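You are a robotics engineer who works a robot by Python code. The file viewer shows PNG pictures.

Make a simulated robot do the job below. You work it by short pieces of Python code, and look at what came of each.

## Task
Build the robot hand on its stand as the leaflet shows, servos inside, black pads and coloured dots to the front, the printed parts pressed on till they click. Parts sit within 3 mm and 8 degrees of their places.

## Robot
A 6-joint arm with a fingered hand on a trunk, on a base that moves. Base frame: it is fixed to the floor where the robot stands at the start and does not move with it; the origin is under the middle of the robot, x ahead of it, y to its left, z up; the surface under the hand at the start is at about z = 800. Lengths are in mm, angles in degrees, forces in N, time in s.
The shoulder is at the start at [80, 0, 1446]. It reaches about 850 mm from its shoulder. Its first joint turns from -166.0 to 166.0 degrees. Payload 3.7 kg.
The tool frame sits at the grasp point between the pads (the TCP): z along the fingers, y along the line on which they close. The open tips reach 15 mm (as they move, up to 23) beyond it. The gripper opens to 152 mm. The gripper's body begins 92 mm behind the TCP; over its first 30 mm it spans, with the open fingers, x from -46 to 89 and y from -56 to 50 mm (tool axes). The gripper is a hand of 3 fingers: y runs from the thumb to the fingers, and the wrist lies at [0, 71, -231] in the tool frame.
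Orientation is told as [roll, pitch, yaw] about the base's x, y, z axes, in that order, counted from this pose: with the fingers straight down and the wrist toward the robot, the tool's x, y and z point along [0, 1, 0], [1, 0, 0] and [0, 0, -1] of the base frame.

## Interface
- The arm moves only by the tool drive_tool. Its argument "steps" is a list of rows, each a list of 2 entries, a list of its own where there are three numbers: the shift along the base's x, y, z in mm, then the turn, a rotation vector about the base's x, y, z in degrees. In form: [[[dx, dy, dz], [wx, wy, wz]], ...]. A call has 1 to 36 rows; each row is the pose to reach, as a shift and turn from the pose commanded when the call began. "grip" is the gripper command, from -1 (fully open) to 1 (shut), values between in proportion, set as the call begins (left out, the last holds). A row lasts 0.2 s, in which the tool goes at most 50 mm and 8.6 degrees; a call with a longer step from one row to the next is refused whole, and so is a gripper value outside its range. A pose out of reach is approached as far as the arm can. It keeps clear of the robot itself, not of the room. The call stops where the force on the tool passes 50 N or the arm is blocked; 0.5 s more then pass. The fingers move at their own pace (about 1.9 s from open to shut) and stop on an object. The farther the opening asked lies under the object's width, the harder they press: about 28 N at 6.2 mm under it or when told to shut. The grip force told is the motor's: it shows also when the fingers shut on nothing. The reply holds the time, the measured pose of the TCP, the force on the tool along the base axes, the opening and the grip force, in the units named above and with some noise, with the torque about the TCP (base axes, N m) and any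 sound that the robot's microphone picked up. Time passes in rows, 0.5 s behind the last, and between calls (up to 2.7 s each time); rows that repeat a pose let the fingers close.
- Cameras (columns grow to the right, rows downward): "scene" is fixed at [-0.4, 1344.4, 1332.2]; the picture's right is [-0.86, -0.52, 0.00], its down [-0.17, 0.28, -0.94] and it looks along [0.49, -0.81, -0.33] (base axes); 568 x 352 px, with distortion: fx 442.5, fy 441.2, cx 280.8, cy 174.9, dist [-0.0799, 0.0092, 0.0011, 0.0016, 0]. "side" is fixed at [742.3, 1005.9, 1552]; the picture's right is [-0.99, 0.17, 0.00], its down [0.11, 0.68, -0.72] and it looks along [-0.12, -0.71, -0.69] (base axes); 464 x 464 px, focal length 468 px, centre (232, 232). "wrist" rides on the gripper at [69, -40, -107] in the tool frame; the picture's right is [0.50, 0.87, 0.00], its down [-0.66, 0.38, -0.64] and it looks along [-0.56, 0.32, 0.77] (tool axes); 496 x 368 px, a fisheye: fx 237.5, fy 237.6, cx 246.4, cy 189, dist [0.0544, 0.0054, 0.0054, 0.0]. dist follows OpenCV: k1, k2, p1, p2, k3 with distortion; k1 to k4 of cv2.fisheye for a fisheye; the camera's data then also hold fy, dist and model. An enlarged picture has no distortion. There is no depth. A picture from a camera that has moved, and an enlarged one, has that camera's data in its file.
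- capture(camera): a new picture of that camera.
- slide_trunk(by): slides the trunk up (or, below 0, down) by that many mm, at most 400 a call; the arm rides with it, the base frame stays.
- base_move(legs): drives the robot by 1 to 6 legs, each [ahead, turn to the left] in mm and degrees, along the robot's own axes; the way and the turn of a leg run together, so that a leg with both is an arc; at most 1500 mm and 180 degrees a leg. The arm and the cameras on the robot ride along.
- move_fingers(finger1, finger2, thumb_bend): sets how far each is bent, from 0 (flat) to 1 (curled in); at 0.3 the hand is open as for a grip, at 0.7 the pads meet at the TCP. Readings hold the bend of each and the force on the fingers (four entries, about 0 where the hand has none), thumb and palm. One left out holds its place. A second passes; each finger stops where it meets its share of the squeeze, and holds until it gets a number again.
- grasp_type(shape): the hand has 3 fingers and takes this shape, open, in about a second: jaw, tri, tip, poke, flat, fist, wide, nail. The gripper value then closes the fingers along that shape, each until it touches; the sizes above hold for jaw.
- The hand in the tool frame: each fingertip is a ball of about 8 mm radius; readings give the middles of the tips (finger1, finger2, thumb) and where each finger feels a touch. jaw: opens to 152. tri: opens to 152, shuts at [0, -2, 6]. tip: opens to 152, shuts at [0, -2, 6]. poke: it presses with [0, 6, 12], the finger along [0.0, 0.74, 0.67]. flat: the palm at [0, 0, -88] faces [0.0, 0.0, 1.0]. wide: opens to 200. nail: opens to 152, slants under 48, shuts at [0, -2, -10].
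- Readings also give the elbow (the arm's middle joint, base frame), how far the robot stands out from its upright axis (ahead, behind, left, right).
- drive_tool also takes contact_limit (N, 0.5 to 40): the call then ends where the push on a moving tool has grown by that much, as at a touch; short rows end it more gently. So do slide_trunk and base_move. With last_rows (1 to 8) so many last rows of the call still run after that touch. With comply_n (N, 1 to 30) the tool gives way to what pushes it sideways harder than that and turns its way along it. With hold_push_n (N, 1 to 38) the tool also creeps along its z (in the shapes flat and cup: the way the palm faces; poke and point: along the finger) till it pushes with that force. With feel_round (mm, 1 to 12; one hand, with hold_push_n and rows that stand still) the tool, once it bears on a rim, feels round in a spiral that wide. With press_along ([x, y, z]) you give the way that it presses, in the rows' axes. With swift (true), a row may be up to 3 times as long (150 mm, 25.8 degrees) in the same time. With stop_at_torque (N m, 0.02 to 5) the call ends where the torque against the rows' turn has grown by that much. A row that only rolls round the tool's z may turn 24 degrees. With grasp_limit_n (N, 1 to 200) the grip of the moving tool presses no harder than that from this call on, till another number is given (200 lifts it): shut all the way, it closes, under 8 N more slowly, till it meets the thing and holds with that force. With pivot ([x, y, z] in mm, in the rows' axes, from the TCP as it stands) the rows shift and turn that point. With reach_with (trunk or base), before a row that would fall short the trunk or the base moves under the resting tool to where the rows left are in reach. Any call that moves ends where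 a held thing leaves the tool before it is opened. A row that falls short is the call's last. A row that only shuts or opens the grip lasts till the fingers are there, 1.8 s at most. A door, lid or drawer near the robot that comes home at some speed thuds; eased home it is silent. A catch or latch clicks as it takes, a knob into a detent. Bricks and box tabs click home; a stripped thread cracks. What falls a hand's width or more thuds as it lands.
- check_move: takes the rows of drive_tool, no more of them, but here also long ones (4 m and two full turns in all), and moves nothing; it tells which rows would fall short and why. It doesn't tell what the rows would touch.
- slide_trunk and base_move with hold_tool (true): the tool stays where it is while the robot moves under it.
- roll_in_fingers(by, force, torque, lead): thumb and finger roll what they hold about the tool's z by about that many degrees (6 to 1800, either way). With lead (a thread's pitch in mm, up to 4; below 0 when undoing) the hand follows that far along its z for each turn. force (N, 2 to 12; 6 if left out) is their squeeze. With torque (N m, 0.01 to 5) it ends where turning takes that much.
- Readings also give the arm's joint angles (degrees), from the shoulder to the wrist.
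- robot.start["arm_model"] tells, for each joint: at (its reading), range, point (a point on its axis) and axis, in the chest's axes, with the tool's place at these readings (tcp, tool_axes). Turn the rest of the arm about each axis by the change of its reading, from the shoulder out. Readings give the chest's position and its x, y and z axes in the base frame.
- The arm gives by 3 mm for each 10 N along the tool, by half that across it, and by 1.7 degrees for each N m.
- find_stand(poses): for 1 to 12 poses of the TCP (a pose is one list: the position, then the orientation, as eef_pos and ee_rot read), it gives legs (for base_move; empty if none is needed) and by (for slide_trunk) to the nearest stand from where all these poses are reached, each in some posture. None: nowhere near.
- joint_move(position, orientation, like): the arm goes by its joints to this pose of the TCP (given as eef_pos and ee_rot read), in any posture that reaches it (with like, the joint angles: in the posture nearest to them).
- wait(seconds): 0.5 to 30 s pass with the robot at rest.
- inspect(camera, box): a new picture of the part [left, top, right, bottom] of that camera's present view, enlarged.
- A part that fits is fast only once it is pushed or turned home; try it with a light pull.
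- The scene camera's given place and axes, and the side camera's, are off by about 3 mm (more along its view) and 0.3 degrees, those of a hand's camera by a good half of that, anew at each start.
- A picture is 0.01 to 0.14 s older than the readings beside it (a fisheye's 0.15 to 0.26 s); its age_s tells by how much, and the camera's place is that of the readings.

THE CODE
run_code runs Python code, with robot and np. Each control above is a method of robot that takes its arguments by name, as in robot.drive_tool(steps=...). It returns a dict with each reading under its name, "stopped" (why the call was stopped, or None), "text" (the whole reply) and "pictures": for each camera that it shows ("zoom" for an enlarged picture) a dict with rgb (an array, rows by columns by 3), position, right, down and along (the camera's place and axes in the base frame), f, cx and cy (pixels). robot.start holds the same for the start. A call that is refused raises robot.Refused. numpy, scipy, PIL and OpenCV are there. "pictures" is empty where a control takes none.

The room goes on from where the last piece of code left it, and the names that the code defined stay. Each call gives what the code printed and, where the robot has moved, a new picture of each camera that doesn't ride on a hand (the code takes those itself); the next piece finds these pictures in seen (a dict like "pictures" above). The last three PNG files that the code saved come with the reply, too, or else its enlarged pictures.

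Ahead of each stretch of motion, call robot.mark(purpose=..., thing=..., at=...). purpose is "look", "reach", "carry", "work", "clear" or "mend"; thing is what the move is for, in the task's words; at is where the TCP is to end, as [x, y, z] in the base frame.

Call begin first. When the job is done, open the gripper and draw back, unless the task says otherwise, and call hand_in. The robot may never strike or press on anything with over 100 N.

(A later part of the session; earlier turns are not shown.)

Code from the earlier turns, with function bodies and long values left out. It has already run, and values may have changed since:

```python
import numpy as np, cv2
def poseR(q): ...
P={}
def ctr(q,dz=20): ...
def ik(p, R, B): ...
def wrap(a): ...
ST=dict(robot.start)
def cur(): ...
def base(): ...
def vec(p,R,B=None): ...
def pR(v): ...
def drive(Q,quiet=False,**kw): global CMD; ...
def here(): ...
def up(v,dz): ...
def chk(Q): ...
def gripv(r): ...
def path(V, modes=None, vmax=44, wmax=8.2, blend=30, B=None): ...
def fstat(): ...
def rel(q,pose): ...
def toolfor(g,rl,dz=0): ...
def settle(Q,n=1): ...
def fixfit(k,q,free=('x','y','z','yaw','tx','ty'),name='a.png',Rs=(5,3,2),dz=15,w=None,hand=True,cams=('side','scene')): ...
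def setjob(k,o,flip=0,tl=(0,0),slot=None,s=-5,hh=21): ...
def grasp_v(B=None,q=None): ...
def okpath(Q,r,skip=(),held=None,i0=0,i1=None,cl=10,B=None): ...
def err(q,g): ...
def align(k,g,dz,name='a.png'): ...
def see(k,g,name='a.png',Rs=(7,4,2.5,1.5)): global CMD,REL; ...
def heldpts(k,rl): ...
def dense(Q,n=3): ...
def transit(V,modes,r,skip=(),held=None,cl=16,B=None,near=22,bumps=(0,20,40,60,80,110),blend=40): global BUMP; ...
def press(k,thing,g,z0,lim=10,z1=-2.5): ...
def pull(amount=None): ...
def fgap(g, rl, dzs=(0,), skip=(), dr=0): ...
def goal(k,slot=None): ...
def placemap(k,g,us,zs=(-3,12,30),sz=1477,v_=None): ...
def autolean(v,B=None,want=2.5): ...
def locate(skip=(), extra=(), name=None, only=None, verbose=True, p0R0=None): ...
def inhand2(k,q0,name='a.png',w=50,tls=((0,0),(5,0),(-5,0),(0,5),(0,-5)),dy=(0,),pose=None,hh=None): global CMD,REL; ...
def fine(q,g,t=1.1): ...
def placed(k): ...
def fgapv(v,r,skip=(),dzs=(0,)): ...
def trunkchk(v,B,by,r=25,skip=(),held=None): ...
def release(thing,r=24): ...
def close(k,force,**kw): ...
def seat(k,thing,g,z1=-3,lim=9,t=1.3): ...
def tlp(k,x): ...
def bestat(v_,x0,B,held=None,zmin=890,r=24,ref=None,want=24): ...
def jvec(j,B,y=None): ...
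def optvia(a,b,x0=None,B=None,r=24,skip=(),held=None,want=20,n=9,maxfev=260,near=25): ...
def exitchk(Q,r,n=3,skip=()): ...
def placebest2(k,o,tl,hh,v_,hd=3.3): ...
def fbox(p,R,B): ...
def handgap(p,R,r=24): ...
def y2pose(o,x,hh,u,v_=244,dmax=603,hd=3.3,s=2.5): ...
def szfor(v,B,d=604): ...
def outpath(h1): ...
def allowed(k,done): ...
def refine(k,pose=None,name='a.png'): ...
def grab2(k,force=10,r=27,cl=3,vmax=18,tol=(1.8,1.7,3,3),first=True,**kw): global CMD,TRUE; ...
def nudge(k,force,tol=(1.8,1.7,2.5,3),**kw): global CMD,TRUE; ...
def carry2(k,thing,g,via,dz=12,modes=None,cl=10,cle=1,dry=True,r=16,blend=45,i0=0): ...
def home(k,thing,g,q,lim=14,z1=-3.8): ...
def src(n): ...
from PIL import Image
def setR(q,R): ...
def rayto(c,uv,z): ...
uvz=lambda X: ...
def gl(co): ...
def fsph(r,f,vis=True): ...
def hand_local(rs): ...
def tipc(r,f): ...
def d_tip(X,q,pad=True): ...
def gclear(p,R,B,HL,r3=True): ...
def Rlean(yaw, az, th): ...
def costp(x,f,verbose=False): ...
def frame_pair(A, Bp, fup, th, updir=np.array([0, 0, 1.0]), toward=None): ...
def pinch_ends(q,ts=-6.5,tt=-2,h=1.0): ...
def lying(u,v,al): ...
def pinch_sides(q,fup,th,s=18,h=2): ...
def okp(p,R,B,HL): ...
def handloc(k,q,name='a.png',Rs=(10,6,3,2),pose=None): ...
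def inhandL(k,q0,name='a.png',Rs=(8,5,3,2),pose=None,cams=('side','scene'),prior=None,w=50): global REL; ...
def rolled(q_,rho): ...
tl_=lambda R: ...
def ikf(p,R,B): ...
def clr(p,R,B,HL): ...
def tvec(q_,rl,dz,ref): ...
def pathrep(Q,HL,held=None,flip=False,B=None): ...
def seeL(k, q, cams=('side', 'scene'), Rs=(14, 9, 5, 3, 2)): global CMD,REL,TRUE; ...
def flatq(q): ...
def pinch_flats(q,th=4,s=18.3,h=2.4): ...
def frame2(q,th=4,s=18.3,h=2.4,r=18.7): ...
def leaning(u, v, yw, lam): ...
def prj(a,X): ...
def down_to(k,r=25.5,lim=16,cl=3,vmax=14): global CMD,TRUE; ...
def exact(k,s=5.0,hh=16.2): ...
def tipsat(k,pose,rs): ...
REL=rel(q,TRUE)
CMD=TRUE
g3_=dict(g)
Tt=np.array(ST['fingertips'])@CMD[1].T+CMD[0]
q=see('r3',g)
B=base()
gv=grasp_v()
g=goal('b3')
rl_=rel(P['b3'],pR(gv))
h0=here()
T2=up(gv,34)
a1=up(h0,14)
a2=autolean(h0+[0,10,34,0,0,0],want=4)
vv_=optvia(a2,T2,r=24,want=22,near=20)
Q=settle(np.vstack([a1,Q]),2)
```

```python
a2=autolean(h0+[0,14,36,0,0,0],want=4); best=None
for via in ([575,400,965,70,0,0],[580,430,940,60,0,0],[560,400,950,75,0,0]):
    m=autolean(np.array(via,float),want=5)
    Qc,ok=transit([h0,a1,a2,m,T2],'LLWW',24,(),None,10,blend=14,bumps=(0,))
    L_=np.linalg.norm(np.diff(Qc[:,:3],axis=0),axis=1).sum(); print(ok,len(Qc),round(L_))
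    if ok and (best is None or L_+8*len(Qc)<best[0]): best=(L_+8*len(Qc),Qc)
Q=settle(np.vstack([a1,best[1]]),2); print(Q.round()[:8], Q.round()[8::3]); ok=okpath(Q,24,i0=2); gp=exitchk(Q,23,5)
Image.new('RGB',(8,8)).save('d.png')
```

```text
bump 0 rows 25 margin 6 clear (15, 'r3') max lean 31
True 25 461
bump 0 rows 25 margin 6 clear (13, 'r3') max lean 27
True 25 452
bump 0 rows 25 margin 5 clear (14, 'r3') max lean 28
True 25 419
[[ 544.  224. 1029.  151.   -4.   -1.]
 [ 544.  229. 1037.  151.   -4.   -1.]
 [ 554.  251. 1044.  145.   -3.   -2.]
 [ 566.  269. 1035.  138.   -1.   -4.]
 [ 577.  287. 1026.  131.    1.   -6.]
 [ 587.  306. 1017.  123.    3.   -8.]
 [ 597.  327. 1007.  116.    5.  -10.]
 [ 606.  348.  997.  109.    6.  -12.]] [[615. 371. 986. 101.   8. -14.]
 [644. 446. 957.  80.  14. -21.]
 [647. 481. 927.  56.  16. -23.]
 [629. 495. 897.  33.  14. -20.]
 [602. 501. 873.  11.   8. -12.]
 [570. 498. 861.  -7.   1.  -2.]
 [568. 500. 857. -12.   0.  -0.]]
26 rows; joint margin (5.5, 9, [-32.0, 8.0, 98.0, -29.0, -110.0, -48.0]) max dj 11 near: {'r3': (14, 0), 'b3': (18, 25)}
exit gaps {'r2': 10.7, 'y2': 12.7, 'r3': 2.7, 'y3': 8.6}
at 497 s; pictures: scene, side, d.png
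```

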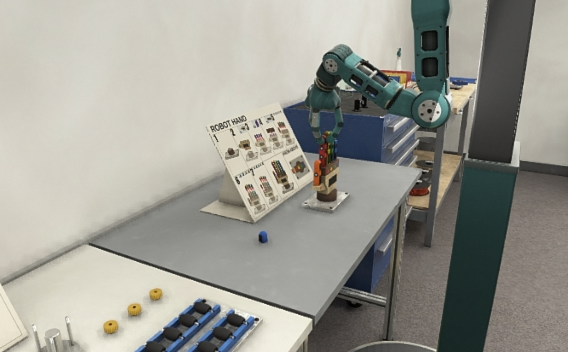

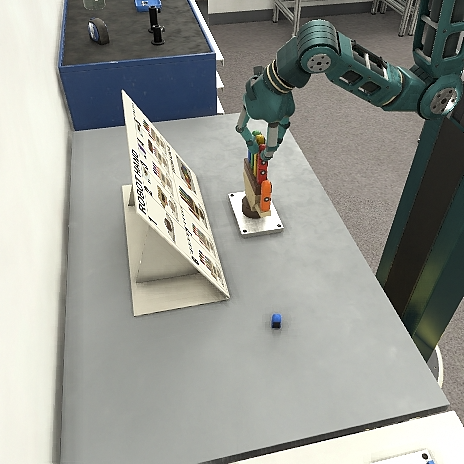

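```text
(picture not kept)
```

```python
Q[1,2]=1044; Q[2,2]=1047
if okpath(Q,24,i0=2) and release('red tip',24):
    robot.mark(purpose='reach',thing='blue tip',at=gv[:3].round().tolist())
    r=drive(Q); fstat()
    if not r['stopped']:
        TRUE=None; pp,RR,L=locate(); q2=refine('b3',(pp,RR),name='b.png')
        print('r3',err(fixfit('r3',P['r3'],name='a.png',w=60,dz=8),goal('r3')))
```

```text
26 rows; joint margin (5.5, 9, [-32.0, 8.0, 98.0, -29.0, -110.0, -48.0]) max dj 11 near: {'r3': (16, 0), 'b3': (18, 25)}
tips [[21.9, 12.2, 5.9], [-20.1, 12.2, 6.4], [0.2, -24.9, 6.0]] r [25.1 23.5 24.9] ff [0.0, 0.0, 0.0, 0.0, 0.1, 0.0] bend [0.61, 0.62, 0.61] {}
t=504.7 pos=[569.0, 499.2, 861.9] rot=[0.3, 0.1, -12.8] F=[-0.3, -0.2, -0.3] T=[0.02, 0.01, -0.01] w=33.9 gf=0.0 stop=None {'mean force': [-0.07, 0.51, -0.2], "joints allow a turn about the tool's z of": [120.0, -220.0]}
tips [[21.2, 11.9, 5.6], [-21.3, 12.2, 6.3], [0.3, -24.3, 5.7]] r [24.3 24.5 24.3] ff [0.0, 0.0, 0.1, 0.1, 0.0, 0.0] bend [0.62, 0.62, 0.61] {}
locate d [-0.41  1.09 -1.85 -0.04 -0.    0.06] true [568.6 500.3 860.1] b3:0.07
28 err x=-0.0 y=0.2 dz=0.4 yaw=-0.6 tilt=0.0,0.0 q=[  0.14   0.97 365.  ]
28 err x=-0.0 y=0.2 dz=0.4 yaw=-0.6 tilt=0.0,0.0 q=[  0.15   0.97 365.  ]
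28 err x=-0.0 y=0.2 dz=0.4 yaw=-0.6 tilt=0.0,0.0 q=[  0.15   0.97 365.  ]
r3 err x=0.1 y=-0.1 dz=0.9 yaw=1.6 tilt=-0.7,0.3 q=[  0.31   0.88 273.  ]
at 505 s; pictures: scene, side, b.png, a.png
```

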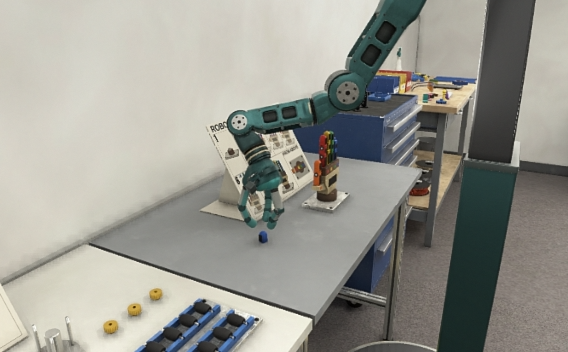

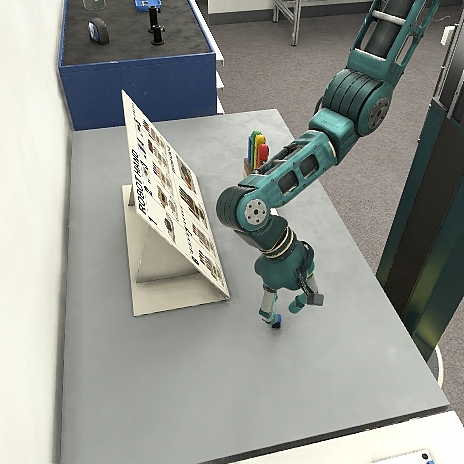

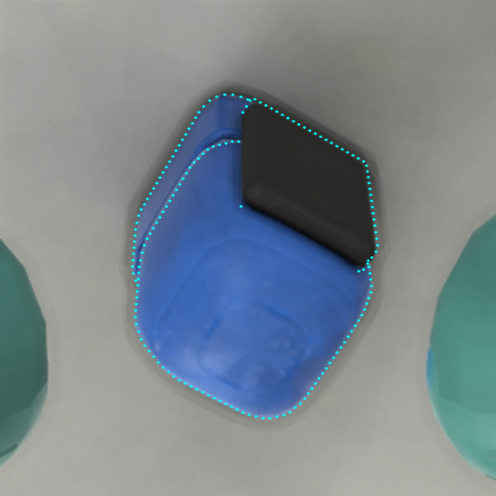

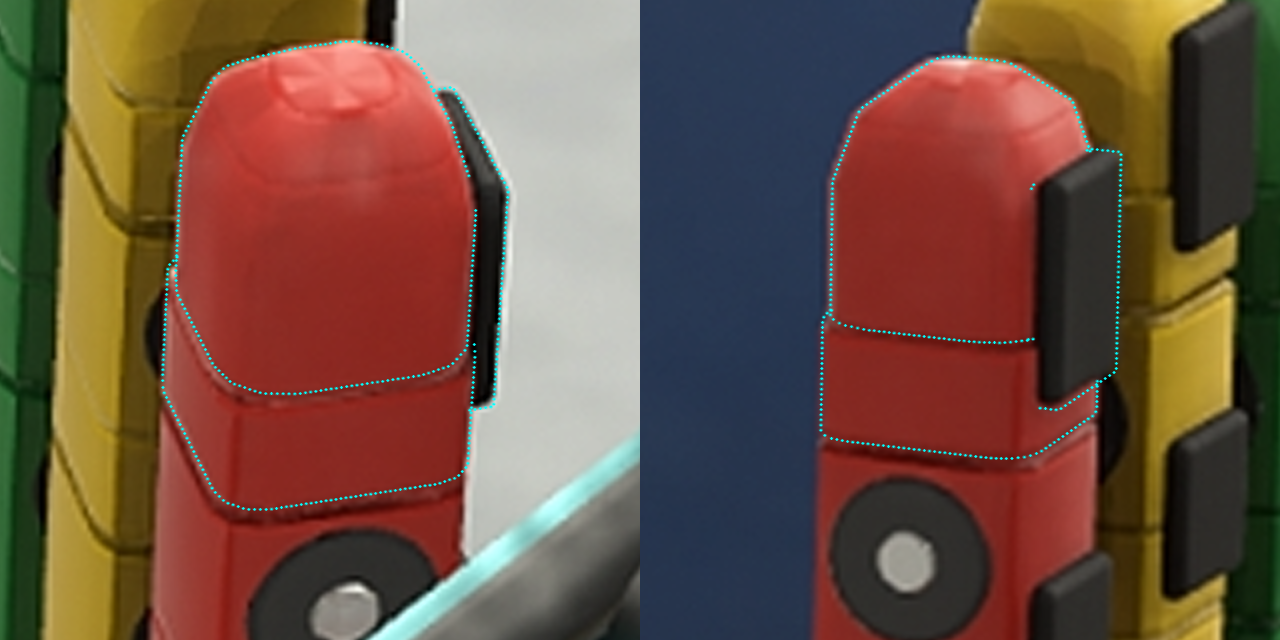

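```python
CMD=(pp,RR); tg=exact('b3',s=4.4,hh=16.8); h0=here()
Q=settle(path([h0,up(tg,20),tg],vmax=14),2); gm=min(fgapv(v_,26).get('b3',99) for v_ in dense(np.vstack([h0,Q]),3)); print(gm)
if gm>3 and okpath(Q,27,skip=('b3',),cl=3):
    r=drive(Q,grip=gripv(27),quiet=True)
    pp,RR,L=locate(name='b.png'); CMD=TRUE=(pp,RR); print((vec(pp,RR)-tg).round(1)); Lc=np.array(tipsat('b3',TRUE,[18,18,12])); print(Lc)
    if not r['stopped'] and 3.7<-(Lc[0,1]+Lc[1,1])/2<5.6 and 15<Lc[:,2].mean()<18.8 and abs((Lc[0,0]+Lc[1,0])/2-0.8)<1.2:
        q=close('b3',9); Tt=np.array(ST['fingertips'])@TRUE[1].T+TRUE[0]; print(((Tt-ctr(q,0))@poseR(q)).round(1).tolist())
```

```text
6.0
7 rows; joint margin (9.7, 0, [-30.0, 23.0, 53.0, 28.0, -105.0, 46.0]) max dj 5 near: {}
locate d [-1.02  0.22 -0.87  0.01 -0.02  0.05] true [565.9 502.3 822.8] b3:0.04
[-0.8  0.9 -0.1 -0.3  0.3  0. ]
[[ 17.1  -3.7  16.8]
 [-14.1  -3.5  16.6]
 [  1.6  17.4  16.7]]
at 506 s; pictures: scene, side, b.png
```

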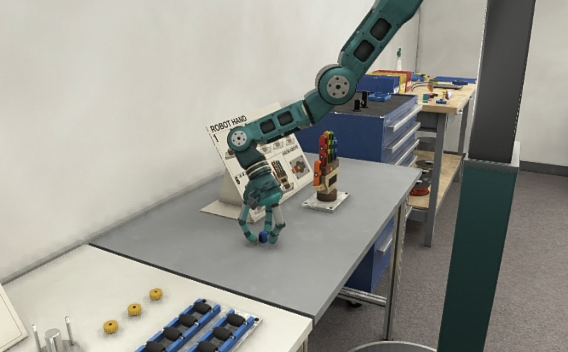

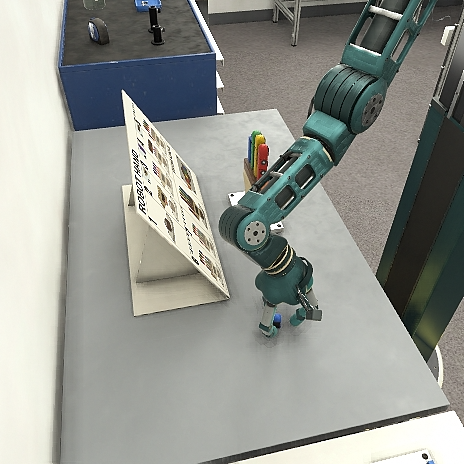

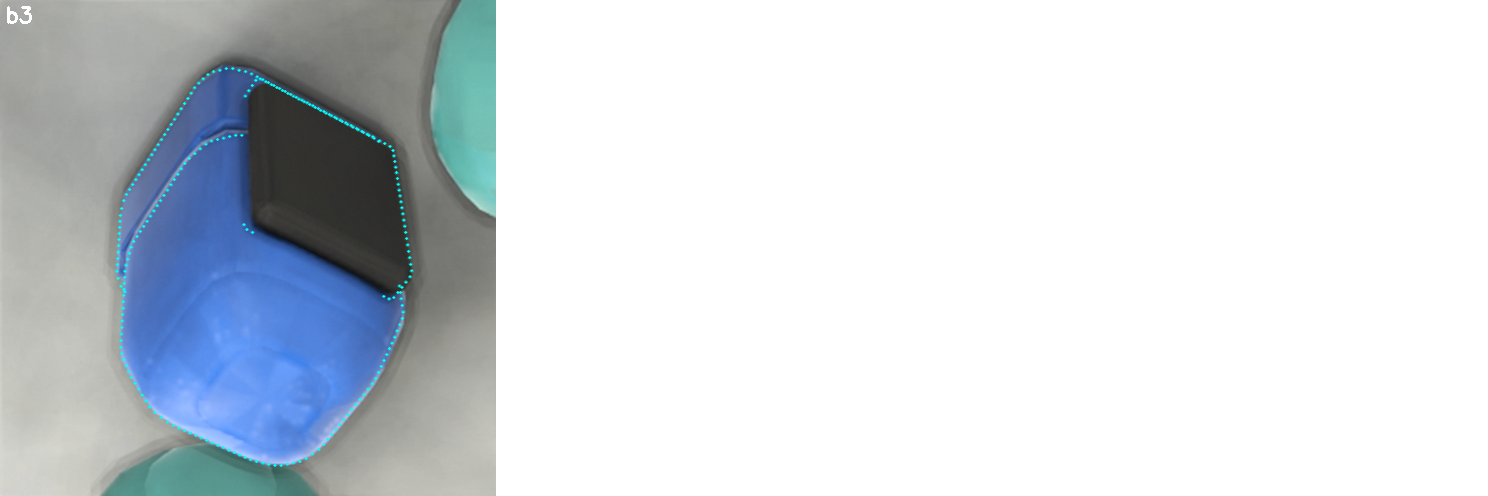

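```python
h0=here(); tg=h0+np.r_[poseR(P['b3'])@[-0.7,-1.3,0],0,0,0]
r=drive(np.array([tg,tg]),quiet=True)
pp,RR,L=locate(); CMD=TRUE=(pp,RR); Lc=np.array(tipsat('b3',TRUE,[18,18,12])); print(Lc)
if 3.8<-(Lc[0,1]+Lc[1,1])/2<6.0 and 15<Lc[:,2].mean()<18.8 and abs((Lc[0,0]+Lc[1,0])/2-0.8)<1.2:
    q=close('b3',9); Tt=np.array(ST['fingertips'])@TRUE[1].T+TRUE[0]; print(((Tt-ctr(q,0))@poseR(q)).round(1).tolist())
```

```text
locate d [-1.08  1.82 -1.24  0.01 -0.02  0.04] true [565.9 501.9 822.6] b3:0.04
[[ 16.7  -3.8  16.5]
 [-14.5  -3.7  16.4]
 [  1.2  17.3  16.5]]
at 507 s; pictures: scene, side, 2292_zoom.png
```

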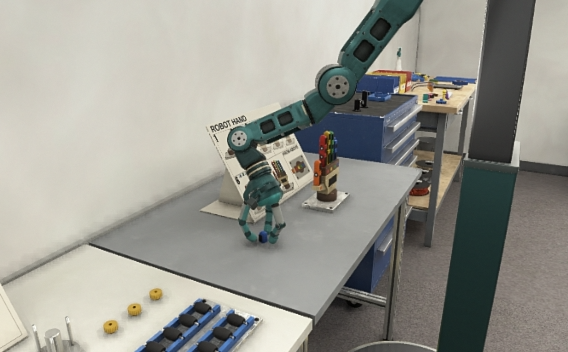

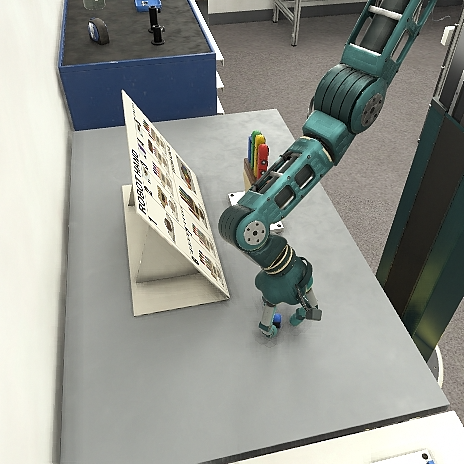

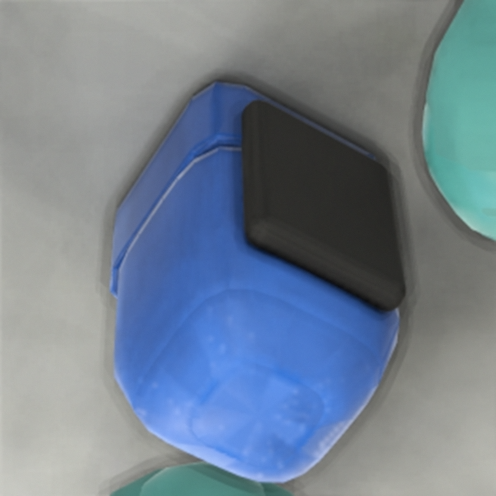

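```python
h0=here(); tg=h0+np.r_[poseR(P['b3'])@[-0.2,-1.3,0.5],0,0,0]
r=drive(np.array([tg,tg]),quiet=True)
pp,RR,L=locate(); CMD=TRUE=(pp,RR); Lc=np.array(tipsat('b3',TRUE,[18,18,12])); print(Lc)
if 3.7<-(Lc[0,1]+Lc[1,1])/2<6.2 and 15<Lc[:,2].mean()<18.8 and abs((Lc[0,0]+Lc[1,0])/2-0.8)<1.3:
    q=close('b3',9); Tt=np.array(ST['fingertips'])@TRUE[1].T+TRUE[0]; print(((Tt-ctr(q,0))@poseR(q)).round(1).tolist())
```

```text
locate d [-2.    0.27 -1.3   0.   -0.01  0.04] true [567.8 501.3 822.6] b3:0.04
[[ 16.5  -5.8  16.6]
 [-14.7  -5.6  16.4]
 [  1.   15.3  16.5]]
tips [[16.6, 10.3, 5.7], [-13.8, 7.8, 5.7], [0.6, -11.4, 5.5]] r [19.5 15.9 11.4] ff [9.3, 9.4, 0.1, 0.0, 4.6, 0.0] bend [0.64, 0.66, 0.67] {'touch': [[10.8, 9.2, 5.8], [-9.1, 7.8, 6.0], [0.7, -4.2, 5.2]]}
in hand: err x=-0.2 y=2.0 dz=1.5 yaw=-3.9 tilt=-0.3,3.2 q=[  0.16   0.93 454.  ] scores [35. 35. 35. 35. 34.]
rel [ 0.9  2.7 21. ]
[[15.8, -5.8, 16.0], [-14.7, -5.2, 15.2], [-1.6, 14.8, 14.7]]
at 510 s; pictures: scene, side, a.png
```

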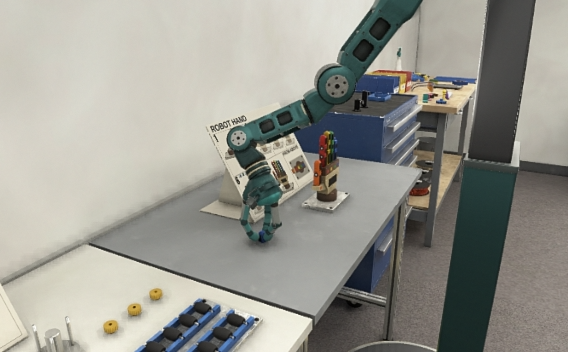

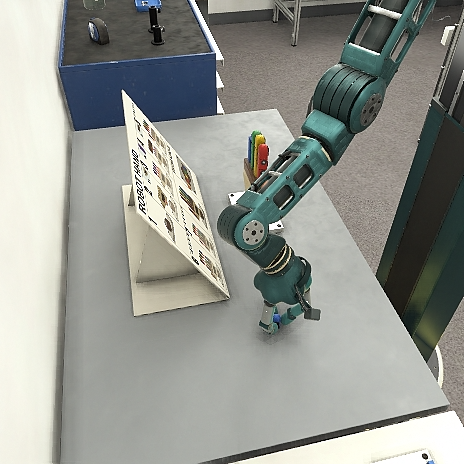

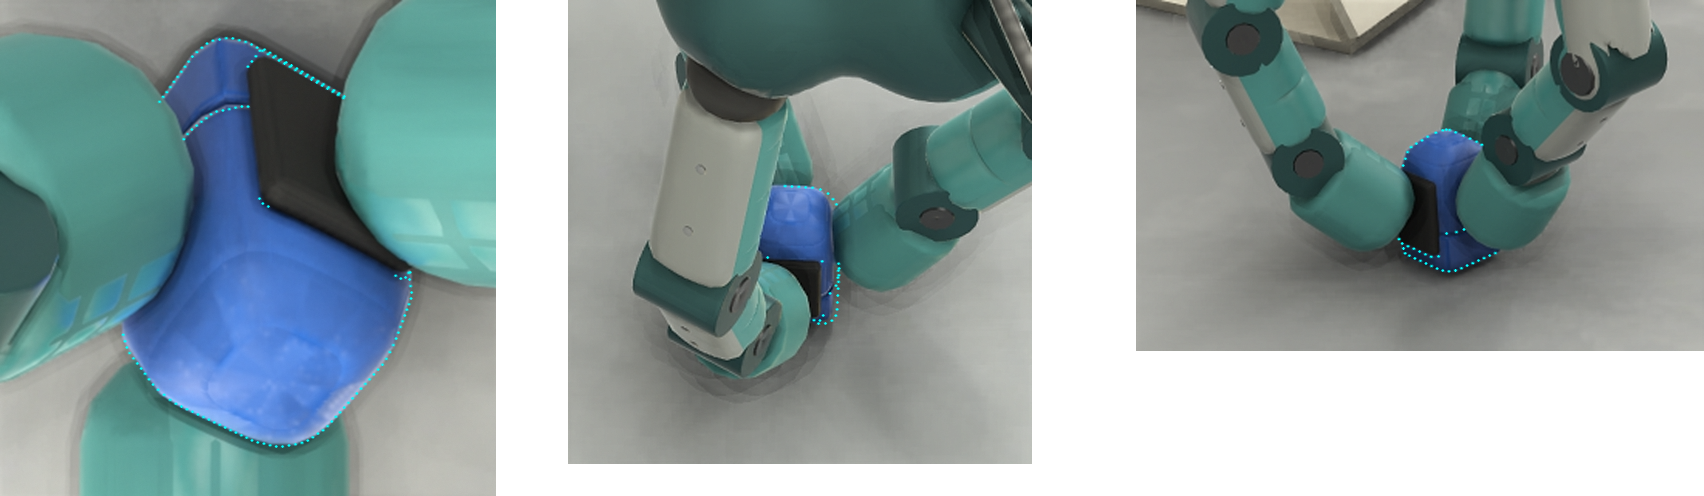

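```python
g=goal('b3'); g2_=dict(g); g2_['y']-=3; h0=here(); H=heldpts('b3',REL); B=base()
tv=tvec(g2_,REL,12,93); print(tv.round(1)); placemap('b3',g,[223],zs=(-4,12,22,30)); print(fgap(g,REL,(0,6,12)))
b=autolean(tv+[14,-20,8,0,0,0],want=5); b0=autolean(np.r_[tv[:3]+[75,12,16],tv[3]-6,tv[4:]],want=6); a1=autolean(h0+[2,-2,26,6,0,0],want=6); print(a1.round(),b0.round(),b.round())
vv_=optvia(a1,b0,r=18,skip=('b3',),held=H,want=26,near=10); print(vv_.round())
carry2('b3','blue tip',g2_,[a1,vv_,b0,b],dz=12,modes='LJJWL',dry=True)
for via in ([620,380,930,40,0,0],[630,330,960,55,0,0]):
    m=autolean(np.array(via,float),want=6); print(m.round()); carry2('b3','blue tip',g2_,[a1,m,b0,b],dz=12,modes='LWWWL',dry=True)
Image.new('RGB',(8,8)).save('d.png')
```

```text
[ 551.   128.8 1022.2   96.7    2.8    1.6]
u     223
  -4   11
  12    8
  22    6
  30    5
{'g2': 8.6, 'b2': 5.2, 'g3': 4.8}
[570. 499. 849.  -7.   0.   0.] [ 642.  138. 1039.   91.    2.   -2.] [ 565.  109. 1030.   97.    3.    2.]
via [ -25.    4.   90.    9. -108.   -5.] (np.float64(15.5124868934351), np.float64(466.40866142729413), 6.4, (26, 'leaf'))
[584. 468. 887.  31.  22. -17.]
bump 0 rows 21 margin 6 clear (16, 'g3') max lean 32
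23 rows; joint margin (6.3, 16, [13.0, 12.0, 111.0, -37.0, -109.0, -116.0]) max dj 12 near: {'h_b2': (4, 20), 'g3': (8, 22), 'b2': (12, 22), 'h_g2': (12, 22), 'h_g3': (12, 22), 'g2': (14, 22), 'r3': (25, 12), 'leaf': (26, 10), 'y3': (28, 20), 'h_g1': (28, 22)}
ok True not driven
[[ 570.  500.  840.   -8.    0.   -0.]
 [ 584.  493.  850.    4.    8.   -7.]
 [ 590.  483.  863.   16.   15.  -13.]
 [ 592.  466.  887.   30.   22.  -17.]
 [ 632.  434.  918.   46.   26.  -20.]
 [ 667.  378.  949.   61.   25.  -19.]
 [ 681.  301.  978.   75.   19.  -16.]
 [ 673.  222. 1006.   84.   12.  -10.]
 [ 642.  149. 1033.   90.    4.   -3.]
 [ 573.  115. 1030.   96.    3.    1.]
 [ 551.  129. 1022.   97.    3.    2.]
 [ 551.  129. 1022.   97.    3.    2.]]
[716. 421. 923.  40.  10. -23.]
bump 0 rows 20 margin 6 clear (-11, 'leaf') max lean 28
22 rows; joint margin (6.0, 7, [-20.0, 20.0, 75.0, -11.0, -109.0, -16.0]) max dj 13 near: {'leaf': (-11, 6), 'h_leaf': (0, 6), 'h_b2': (4, 19), 'g3': (8, 21), 'b2': (12, 21), 'h_g2': (12, 21), 'h_g3': (12, 21), 'g2': (14, 21), 'y3': (28, 19), 'h_g1': (28, 21)}
ok False not driven
[[ 570.  500.  840.   -8.    0.   -0.]
 [ 608.  483.  862.    5.    4.   -7.]
 [ 655.  465.  880.   17.    7.  -16.]
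 [ 697.  439.  906.   31.    9.  -21.]
 [ 724.  390.  940.   46.   10.  -25.]
 [ 726.  314.  973.   60.    9.  -25.]
 [ 705.  239. 1001.   72.    6.  -19.]
 [ 667.  173. 1024.   84.    3.   -9.]
 [ 606.  124. 1035.   94.    2.   -0.]
 [ 555.  122. 1025.   97.    3.    2.]
 [ 551.  129. 1022.   97.    3.    2.]]
[735. 365. 959.  55.   8. -26.]
bump 0 rows 20 margin 6 clear (-11, 'leaf') max lean 28
22 rows; joint margin (6.1, 9, [-15.0, 17.0, 86.0, -23.0, -109.0, -37.0]) max dj 13 near: {'leaf': (-11, 6), 'h_leaf': (0, 6), 'h_b2': (4, 19), 'g3': (8, 21), 'b2': (12, 21), 'h_g2': (12, 21), 'h_g3': (12, 21), 'g2': (14, 21), 'y3': (28, 19), 'h_g1': (28, 21)}
ok False not driven
[[ 570.  499.  840.   -8.    0.   -0.]
 [ 609.  481.  861.    5.    4.   -8.]
 [ 656.  460.  881.   17.    7.  -17.]
 [ 697.  428.  909.   31.    9.  -24.]
 [ 726.  388.  942.   46.    9.  -26.]
 [ 732.  326.  976.   61.    8.  -25.]
 [ 708.  249. 1002.   73.    6.  -19.]
 [ 670.  178. 1025.   84.    3.   -9.]
 [ 607.  125. 1035.   93.    2.   -1.]
 [ 556.  122. 1025.   97.    3.    2.]
 [ 551.  129. 1022.   97.    3.    2.]]
at 510 s; pictures: scene, side, d.png
```

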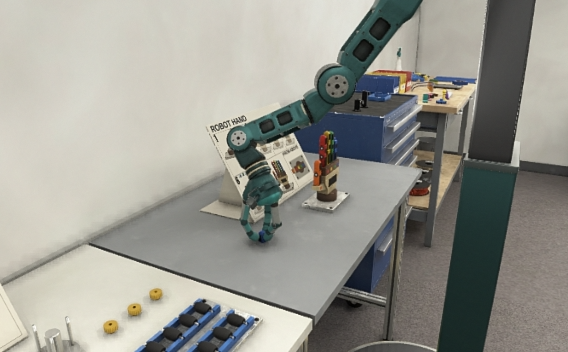

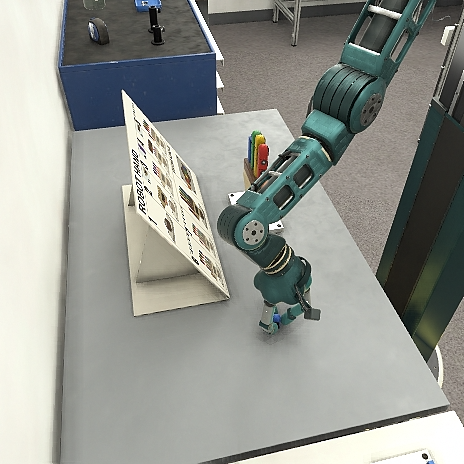

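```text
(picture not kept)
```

```python
Qall,ok=transit([h0,a1,vv_,b0,b,tv],'LJJWL',16,('b3',),H,10,bumps=(0,),blend=45,near=30)
Q1=settle(Qall[:6],1); r0=REL
robot.mark(purpose='carry',thing='blue tip',at=toolfor(g,REL)[0].round().tolist())
r=drive(Q1,grasp_limit_n=6); fstat()
if not r['stopped']:
    C0=CMD; pp,RR=cur(); TRUE=(pp,RR); X=pp+RR@REL[0]; q0=setR(dict(q,x=X[0],y=X[1],z=X[2]),RR@REL[1])
    q=inhandL('b3',q0,Rs=(6,4,2.5,2),cams=()); Tt=np.array(ST['fingertips']); print('slip',(REL[0]-r0[0]).round(1)); CMD=C0; TRUE=None
```

```text
bump 0 rows 21 margin 6 clear (16, 'g3') max lean 32
t=511.6 pos=[589.1, 474.2, 875.1] rot=[11.4, -21.1, 21.2] F=[-0.2, 0.3, 0.3] T=[0.01, 0.01, 0.02] w=15.3 gf=6.2 stop=None {'touch': [[10.7, 9.6, 5.8], [-9.0, 7.4, 6.0], [0.0, -5.2, 5.7]], "joints allow a turn about the tool's z of": [160.0, -170.0]}
tips [[16.6, 10.3, 5.7], [-15.1, 7.9, 5.8], [0.0, -12.1, 4.7]] r [19.5 17.  12.1] ff [7.0, 7.1, 0.0, 0.1, 2.0, 0.0] bend [0.64, 0.65, 0.67] {'touch': [[10.7, 9.6, 5.8], [-9.0, 7.4, 6.0], [0.0, -5.2, 5.7]]}
moved [0.2 0.6 0.2] turned (part axes) [-1.9 -1.1  1.5] q [  0.1    0.98 302.  ]
tips in part [[15.4, -6.2, 15.5], [-16.3, -5.0, 15.2], [-2.0, 15.5, 16.0]]
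slip [0.5 0.5 0. ]
at 512 s; pictures: scene, side, a.png
```

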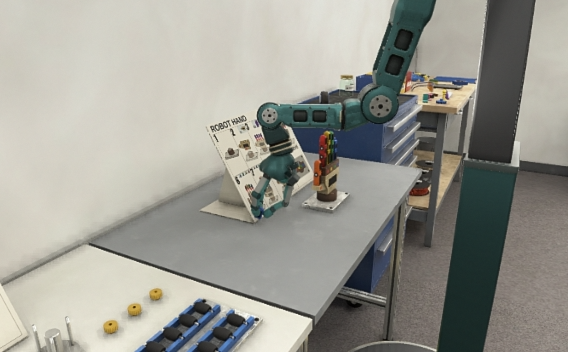

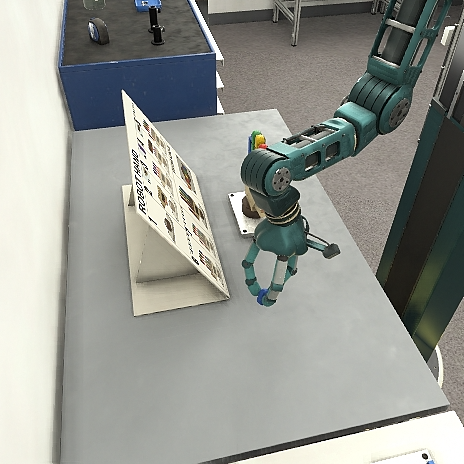

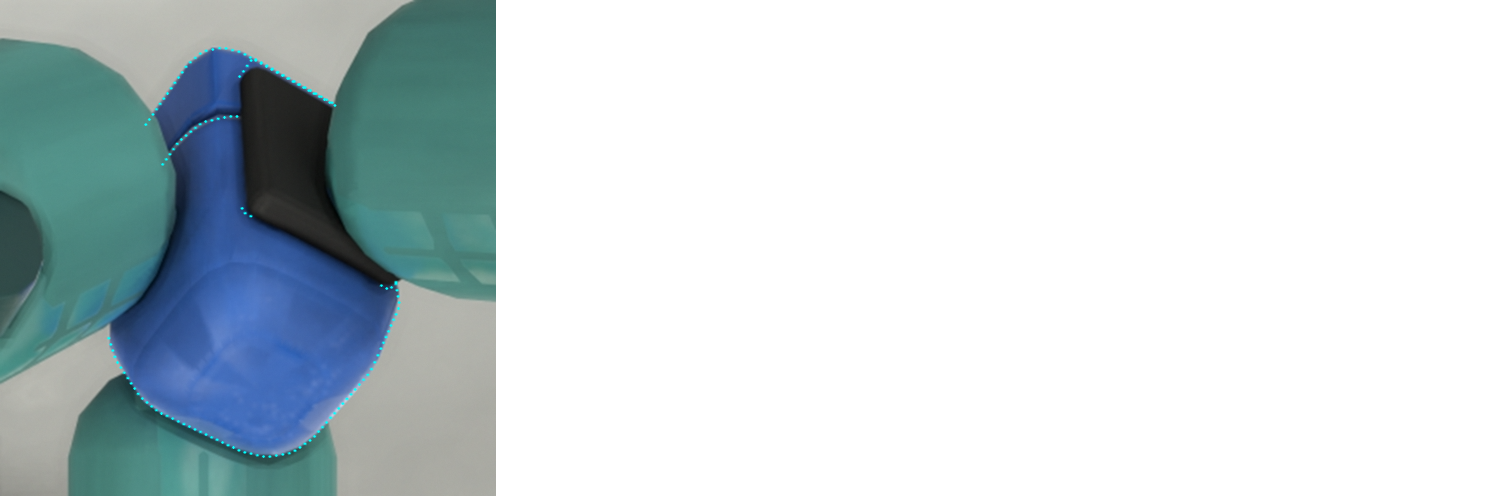

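```python
Q2=settle(Qall[6:],2)
if okpath(Q2,16,skip=('b3',),held=H,cl=1):
    r=drive(Q2); fstat()
    if not r['stopped']:
        q=see('b3',g,Rs=(12,7,4,2,1.5)); Tt=np.array(ST['fingertips'])@CMD[1].T+CMD[0]; print(((Tt-ctr(q,0))@poseR(q)).round(1).tolist())
```

```text
17 rows; joint margin (6.3, 10, [13.0, 12.0, 111.0, -37.0, -109.0, -116.0]) max dj 12 near: {'h_b2': (4, 14), 'g3': (8, 16), 'b2': (12, 16), 'h_g2': (12, 16), 'h_g3': (12, 16), 'g2': (14, 16), 'r3': (25, 6), 'leaf': (26, 4), 'y3': (28, 14), 'h_g1': (28, 16)}
t=515.5 pos=[552.5, 127.6, 1023.3] rot=[1.1, -2.7, 97.0] F=[-0.4, -1.0, 0.2] T=[-0.01, 0.0, 0.02] w=16.1 gf=6.5 stop=None {'mean force': [-0.12, -0.08, -0.08], 'touch': [[10.5, 8.5, 6.0], [-9.0, 8.4, 6.1], [0.2, -4.9, 5.0]], "joints allow a turn about the tool's z of": [10.0, -40.0]}
tips [[16.6, 10.3, 5.7], [-14.0, 7.7, 6.4], [0.0, -12.1, 4.7]] r [19.5 16.  12.1] ff [7.4, 7.4, 0.0, 0.0, 1.0, 0.0] bend [0.64, 0.66, 0.67] {'touch': [[10.5, 8.5, 6.0], [-9.0, 8.4, 6.1], [0.2, -4.9, 5.0]]}
locate d [-1.14 -0.36 -0.87  0.14 -0.15  0.22] true [ 551.4  127.2 1022.4] g3:0.07 y3:0.06 b2:0.04 b1:0.06 palm:0.09 stand:0.34
err x=0.6 y=-4.4 dz=11.3 yaw=2.5 tilt=-0.4,0.1 q=[  0.15   0.93 420.  ] | slip [-0.7 -0.3  0.9] | arm off [ 0.4 -1.6  0.2]
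[[15.8, -6.0, 16.8], [-14.8, -4.3, 15.5], [-1.4, 15.9, 16.3]]
at 516 s; pictures: scene, side, a.png
```

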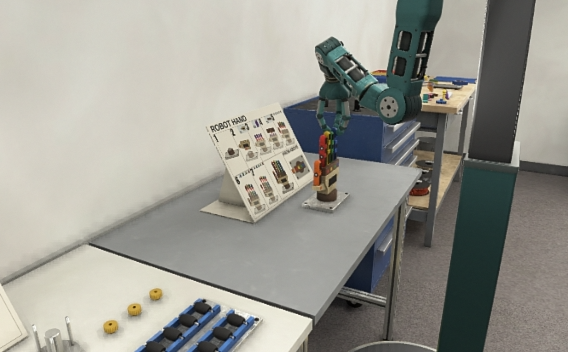

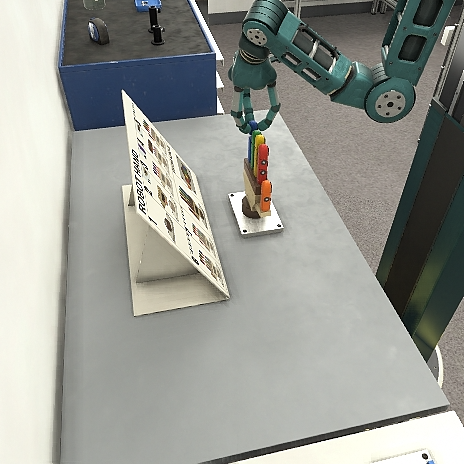

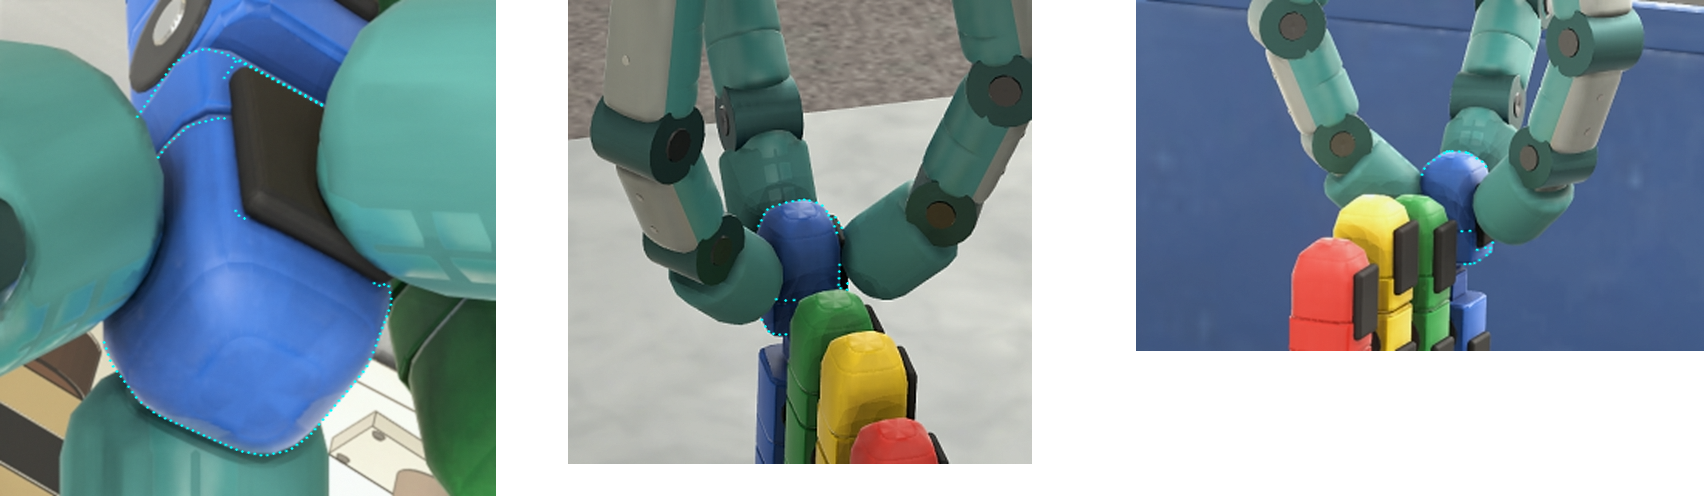

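```python
tv=tvec(g,REL,10.6,here()[3]); Q=settle(path([here(),tv],wmax=3),2); print(chk(Q),fgap(g,REL,(0,6,10)))
r=drive(Q,grasp_limit_n=9.2,quiet=True); fstat()
q=see('b3',g,Rs=(8,4,2)); print(fine(q,g,1.3))
```

```text
every row is in reach {'g2': 9.4, 'b2': 6.4, 'g3': 5.5}
tips [[16.5, 9.3, 5.9], [-14.0, 7.7, 6.4], [0.0, -10.9, 5.2]] r [18.9 16.  10.9] ff [10.8, 10.9, 0.0, 0.0, 3.2, 0.0] bend [0.65, 0.66, 0.67] {'touch': [[11.3, 8.9, 6.2], [-9.1, 8.3, 6.1], [-0.3, -5.4, 5.2]]}
locate d [ 1.19 -0.24 -0.98  0.16  0.05  0.18] true [ 551.4  131.8 1021.5] g3:0.09 y3:0.04 b2:0.05 b1:0.04 g1:0.08 palm:0.08
err x=0.8 y=0.5 dz=10.9 yaw=-0.9 tilt=0.3,0.0 q=[  0.23   0.85 377.  ] | slip [ 0.   0.2 -0.4] | arm off [ 0.9  0.4 -0.1]
True
at 517 s; pictures: scene, side, a.png
```

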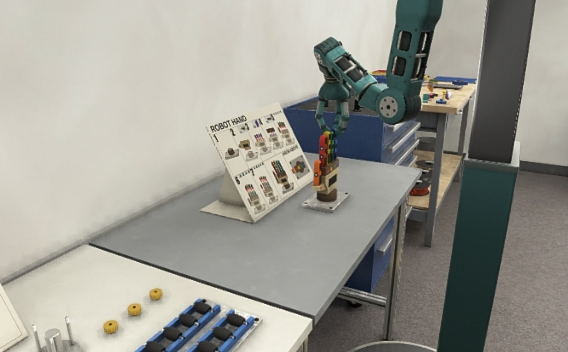

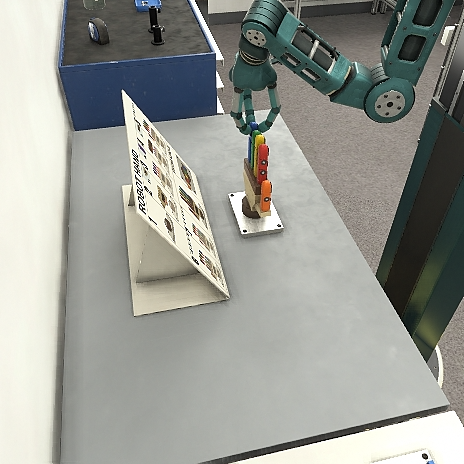

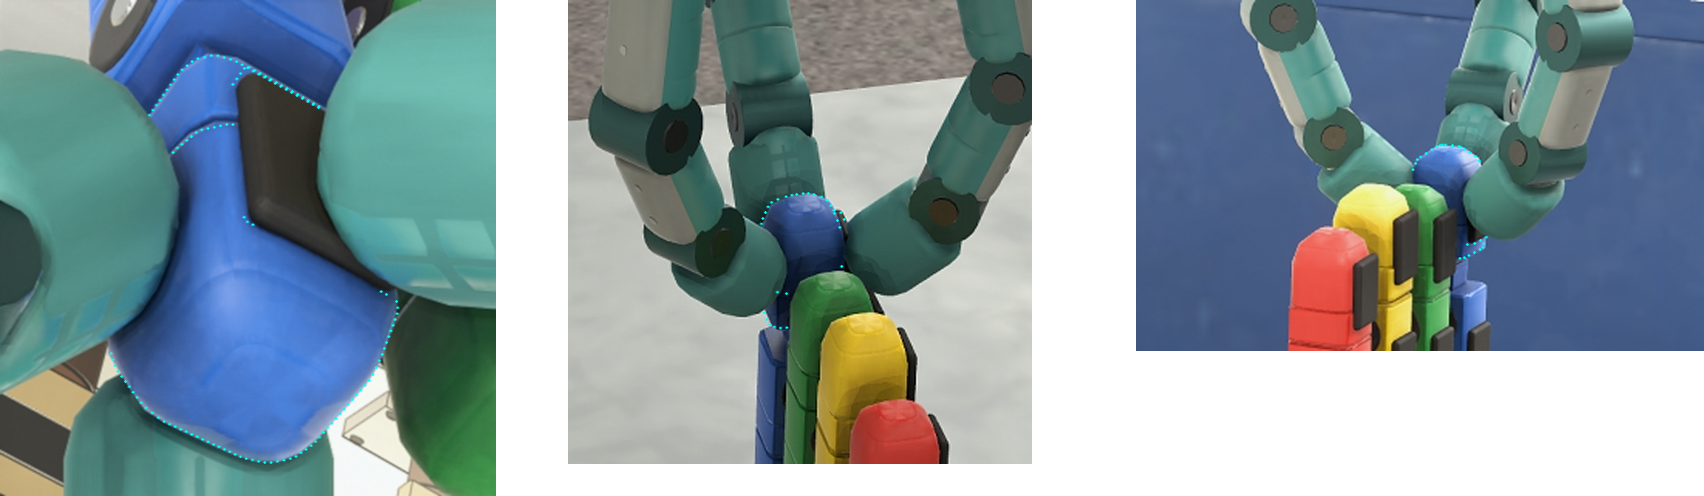

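```python
r=press('b3','blue tip',g,min(10,q['z']-g['z']),lim=14,z1=-3.8)
q=see('b3',g)
if r.get('heard'):
    r=pull(min(7.5,2.4+max(0,ST['force'][2])*0.47)); fstat()
```

```text
press: [550.3, 131.0, 1011.3] F [0.3, 0.1, 9.6] heard snap stop  seat tcp [ 550.7  131.3 1010.7]
tips [[16.1, 9.2, 4.8], [-14.0, 7.7, 6.4], [0.0, -10.9, 5.2]] r [18.5 16.  10.9] ff [11.2, 11.4, 0.1, 0.0, 4.2, 0.0] bend [0.65, 0.66, 0.67] {'touch': [[10.9, 9.2, 5.2], [-8.5, 8.2, 5.9], [0.4, -5.1, 5.0]]}
locate d [ 0.19  0.2  -0.85  0.07 -0.14  0.12] true [ 550.5  131.2 1010.5] g3:0.08 y3:0.04 b2:0.06 b1:0.05 palm:0.07 stand:0.31
err x=0.0 y=-0.2 dz=0.8 yaw=-1.1 tilt=-0.2,-0.4 q=[  0.13   0.94 361.  ] | slip [-0.1 -0.1 -1. ] | arm off [-0.2 -0.1  3.6]
pull: cmd +6.9 moved 2.0 F [-1.6, -0.7, -3.5] mean [-0.57, -0.57, -3.88] heard None
tips [[16.1, 9.9, 6.6], [-14.0, 7.7, 6.4], [0.0, -11.4, 5.3]] r [18.9 16.  11.4] ff [10.4, 10.0, 0.0, 0.0, 2.3, 0.1] bend [0.65, 0.66, 0.67] {'touch': [[11.2, 9.2, 5.5], [-9.4, 8.0, 5.8], [0.2, -4.7, 4.5]]}
at 520 s; pictures: scene, side, a.png
```

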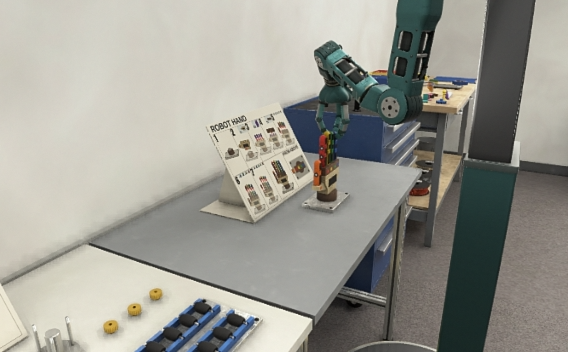

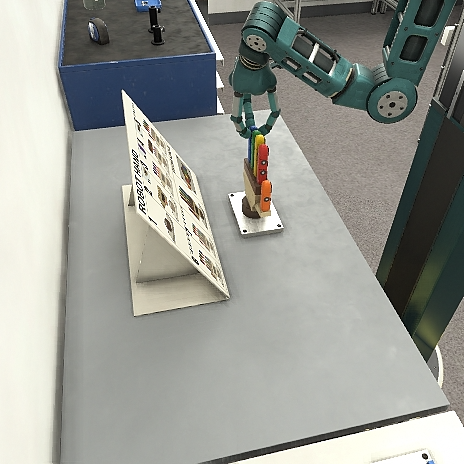

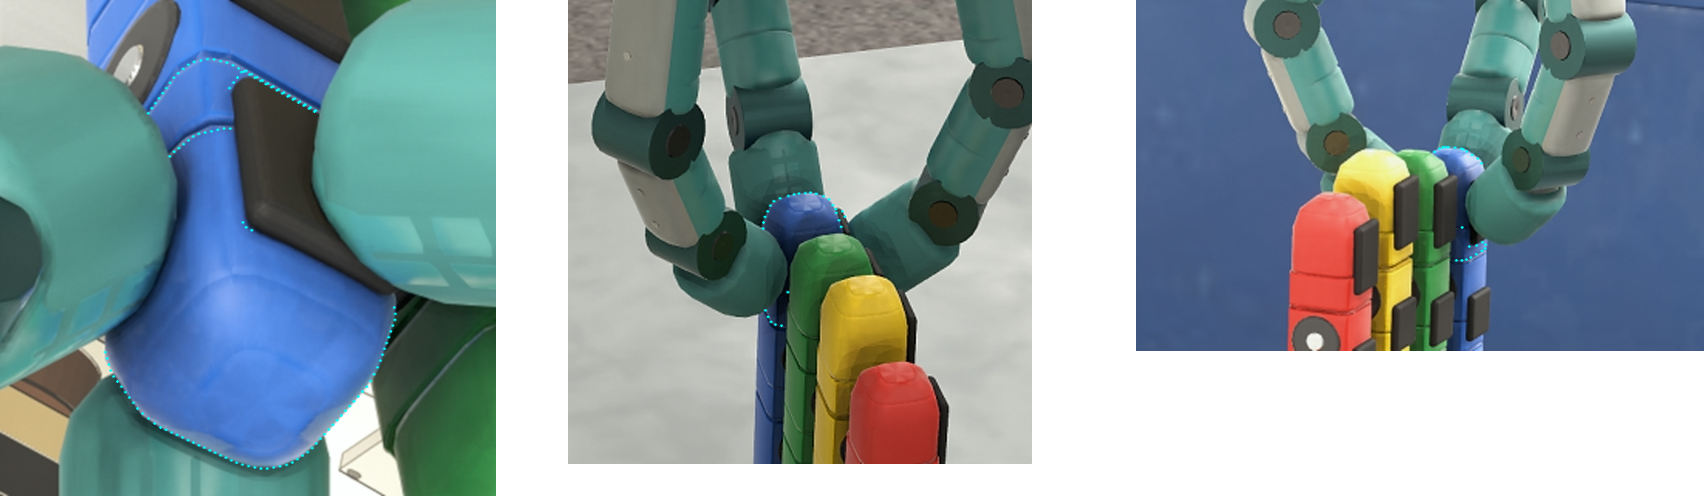

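```python
placed('b3'); h0=here()
a1=up(h0,14); a2=autolean(h0+[0,-10,36,0,0,0],want=4); T2=autolean(np.array([520,-10,1075,85,0,0.]),want=6); print(T2.round())
Q,ok=transit([h0,a1,a2,T2],'LLW',30,(),None,8,blend=14,bumps=(0,)); Q=np.vstack([a1,Q]); Q[1,2]=max(Q[1,2],h0[2]+30); print(Q.round())
ok=okpath(Q,40,i0=2,cl=8) and okpath(Q,84,i0=4,cl=15); gp=min(exitchk(Q,23,4),exitchk(Q,35,4))
if ok and gp>1.5 and release('blue tip',23):
    robot.mark(purpose='clear',thing='robot hand',at=T2[:3].round().tolist())
    r=drive(Q,grip=-1); fstat()
```

```text
[ 520.  -10. 1075.   85.    0.   -0.]
bump 0 rows 6 margin 5 clear (25, 'b3') max lean 3
[[ 550.  131. 1031.   95.    3.    1.]
 [ 552.  127. 1047.   95.    3.    1.]
 [ 547.   93. 1058.   93.    2.    0.]
 [ 537.   52. 1065.   90.    1.    0.]
 [ 528.   18. 1070.   87.    1.    0.]
 [ 522.   -2. 1074.   86.    0.    0.]
 [ 520.  -10. 1075.   85.    0.   -0.]]
5 rows; joint margin (5.3, 0, [26.0, 4.0, 128.0, -36.0, -110.0, -135.0]) max dj 7 near: {}
3 rows; joint margin (8.3, 0, [39.0, 9.0, 125.0, -34.0, -107.0, -141.0]) max dj 3 near: {}
exit gaps {'g2': 15.4, 'b2': 15.0, 'g3': 7.4, 'b3': 3.3}
exit gaps {'g2': 21.4, 'g3': 14.6, 'b3': 14.7}
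tips [[19.2, 12.3, 6.0], [-19.7, 12.5, 6.5], [0.1, -22.9, 5.4]] r [22.8 23.3 22.9] ff [0.0, 0.0, 0.0, 0.0, 0.0, 0.1] bend [0.62, 0.62, 0.62] {}
t=523.5 pos=[520.2, -12.2, 1071.5] rot=[0.3, 0.3, 85.2] F=[-0.3, -0.4, 0.2] T=[0.04, -0.01, 0.0] w=150.9 gf=0.0 stop=None {"joints allow a turn about the tool's z of": [20.0, -30.0]}
tips [[72.8, 42.1, 6.1], [-72.7, 42.2, 5.3], [0.5, -84.4, 5.6]] r [84.1 84.1 84.4] ff [0.0, 0.0, 0.1, 0.0, 0.0, 0.0] bend [0.3, 0.3, 0.3] {}
at 523 s; pictures: scene, side
```

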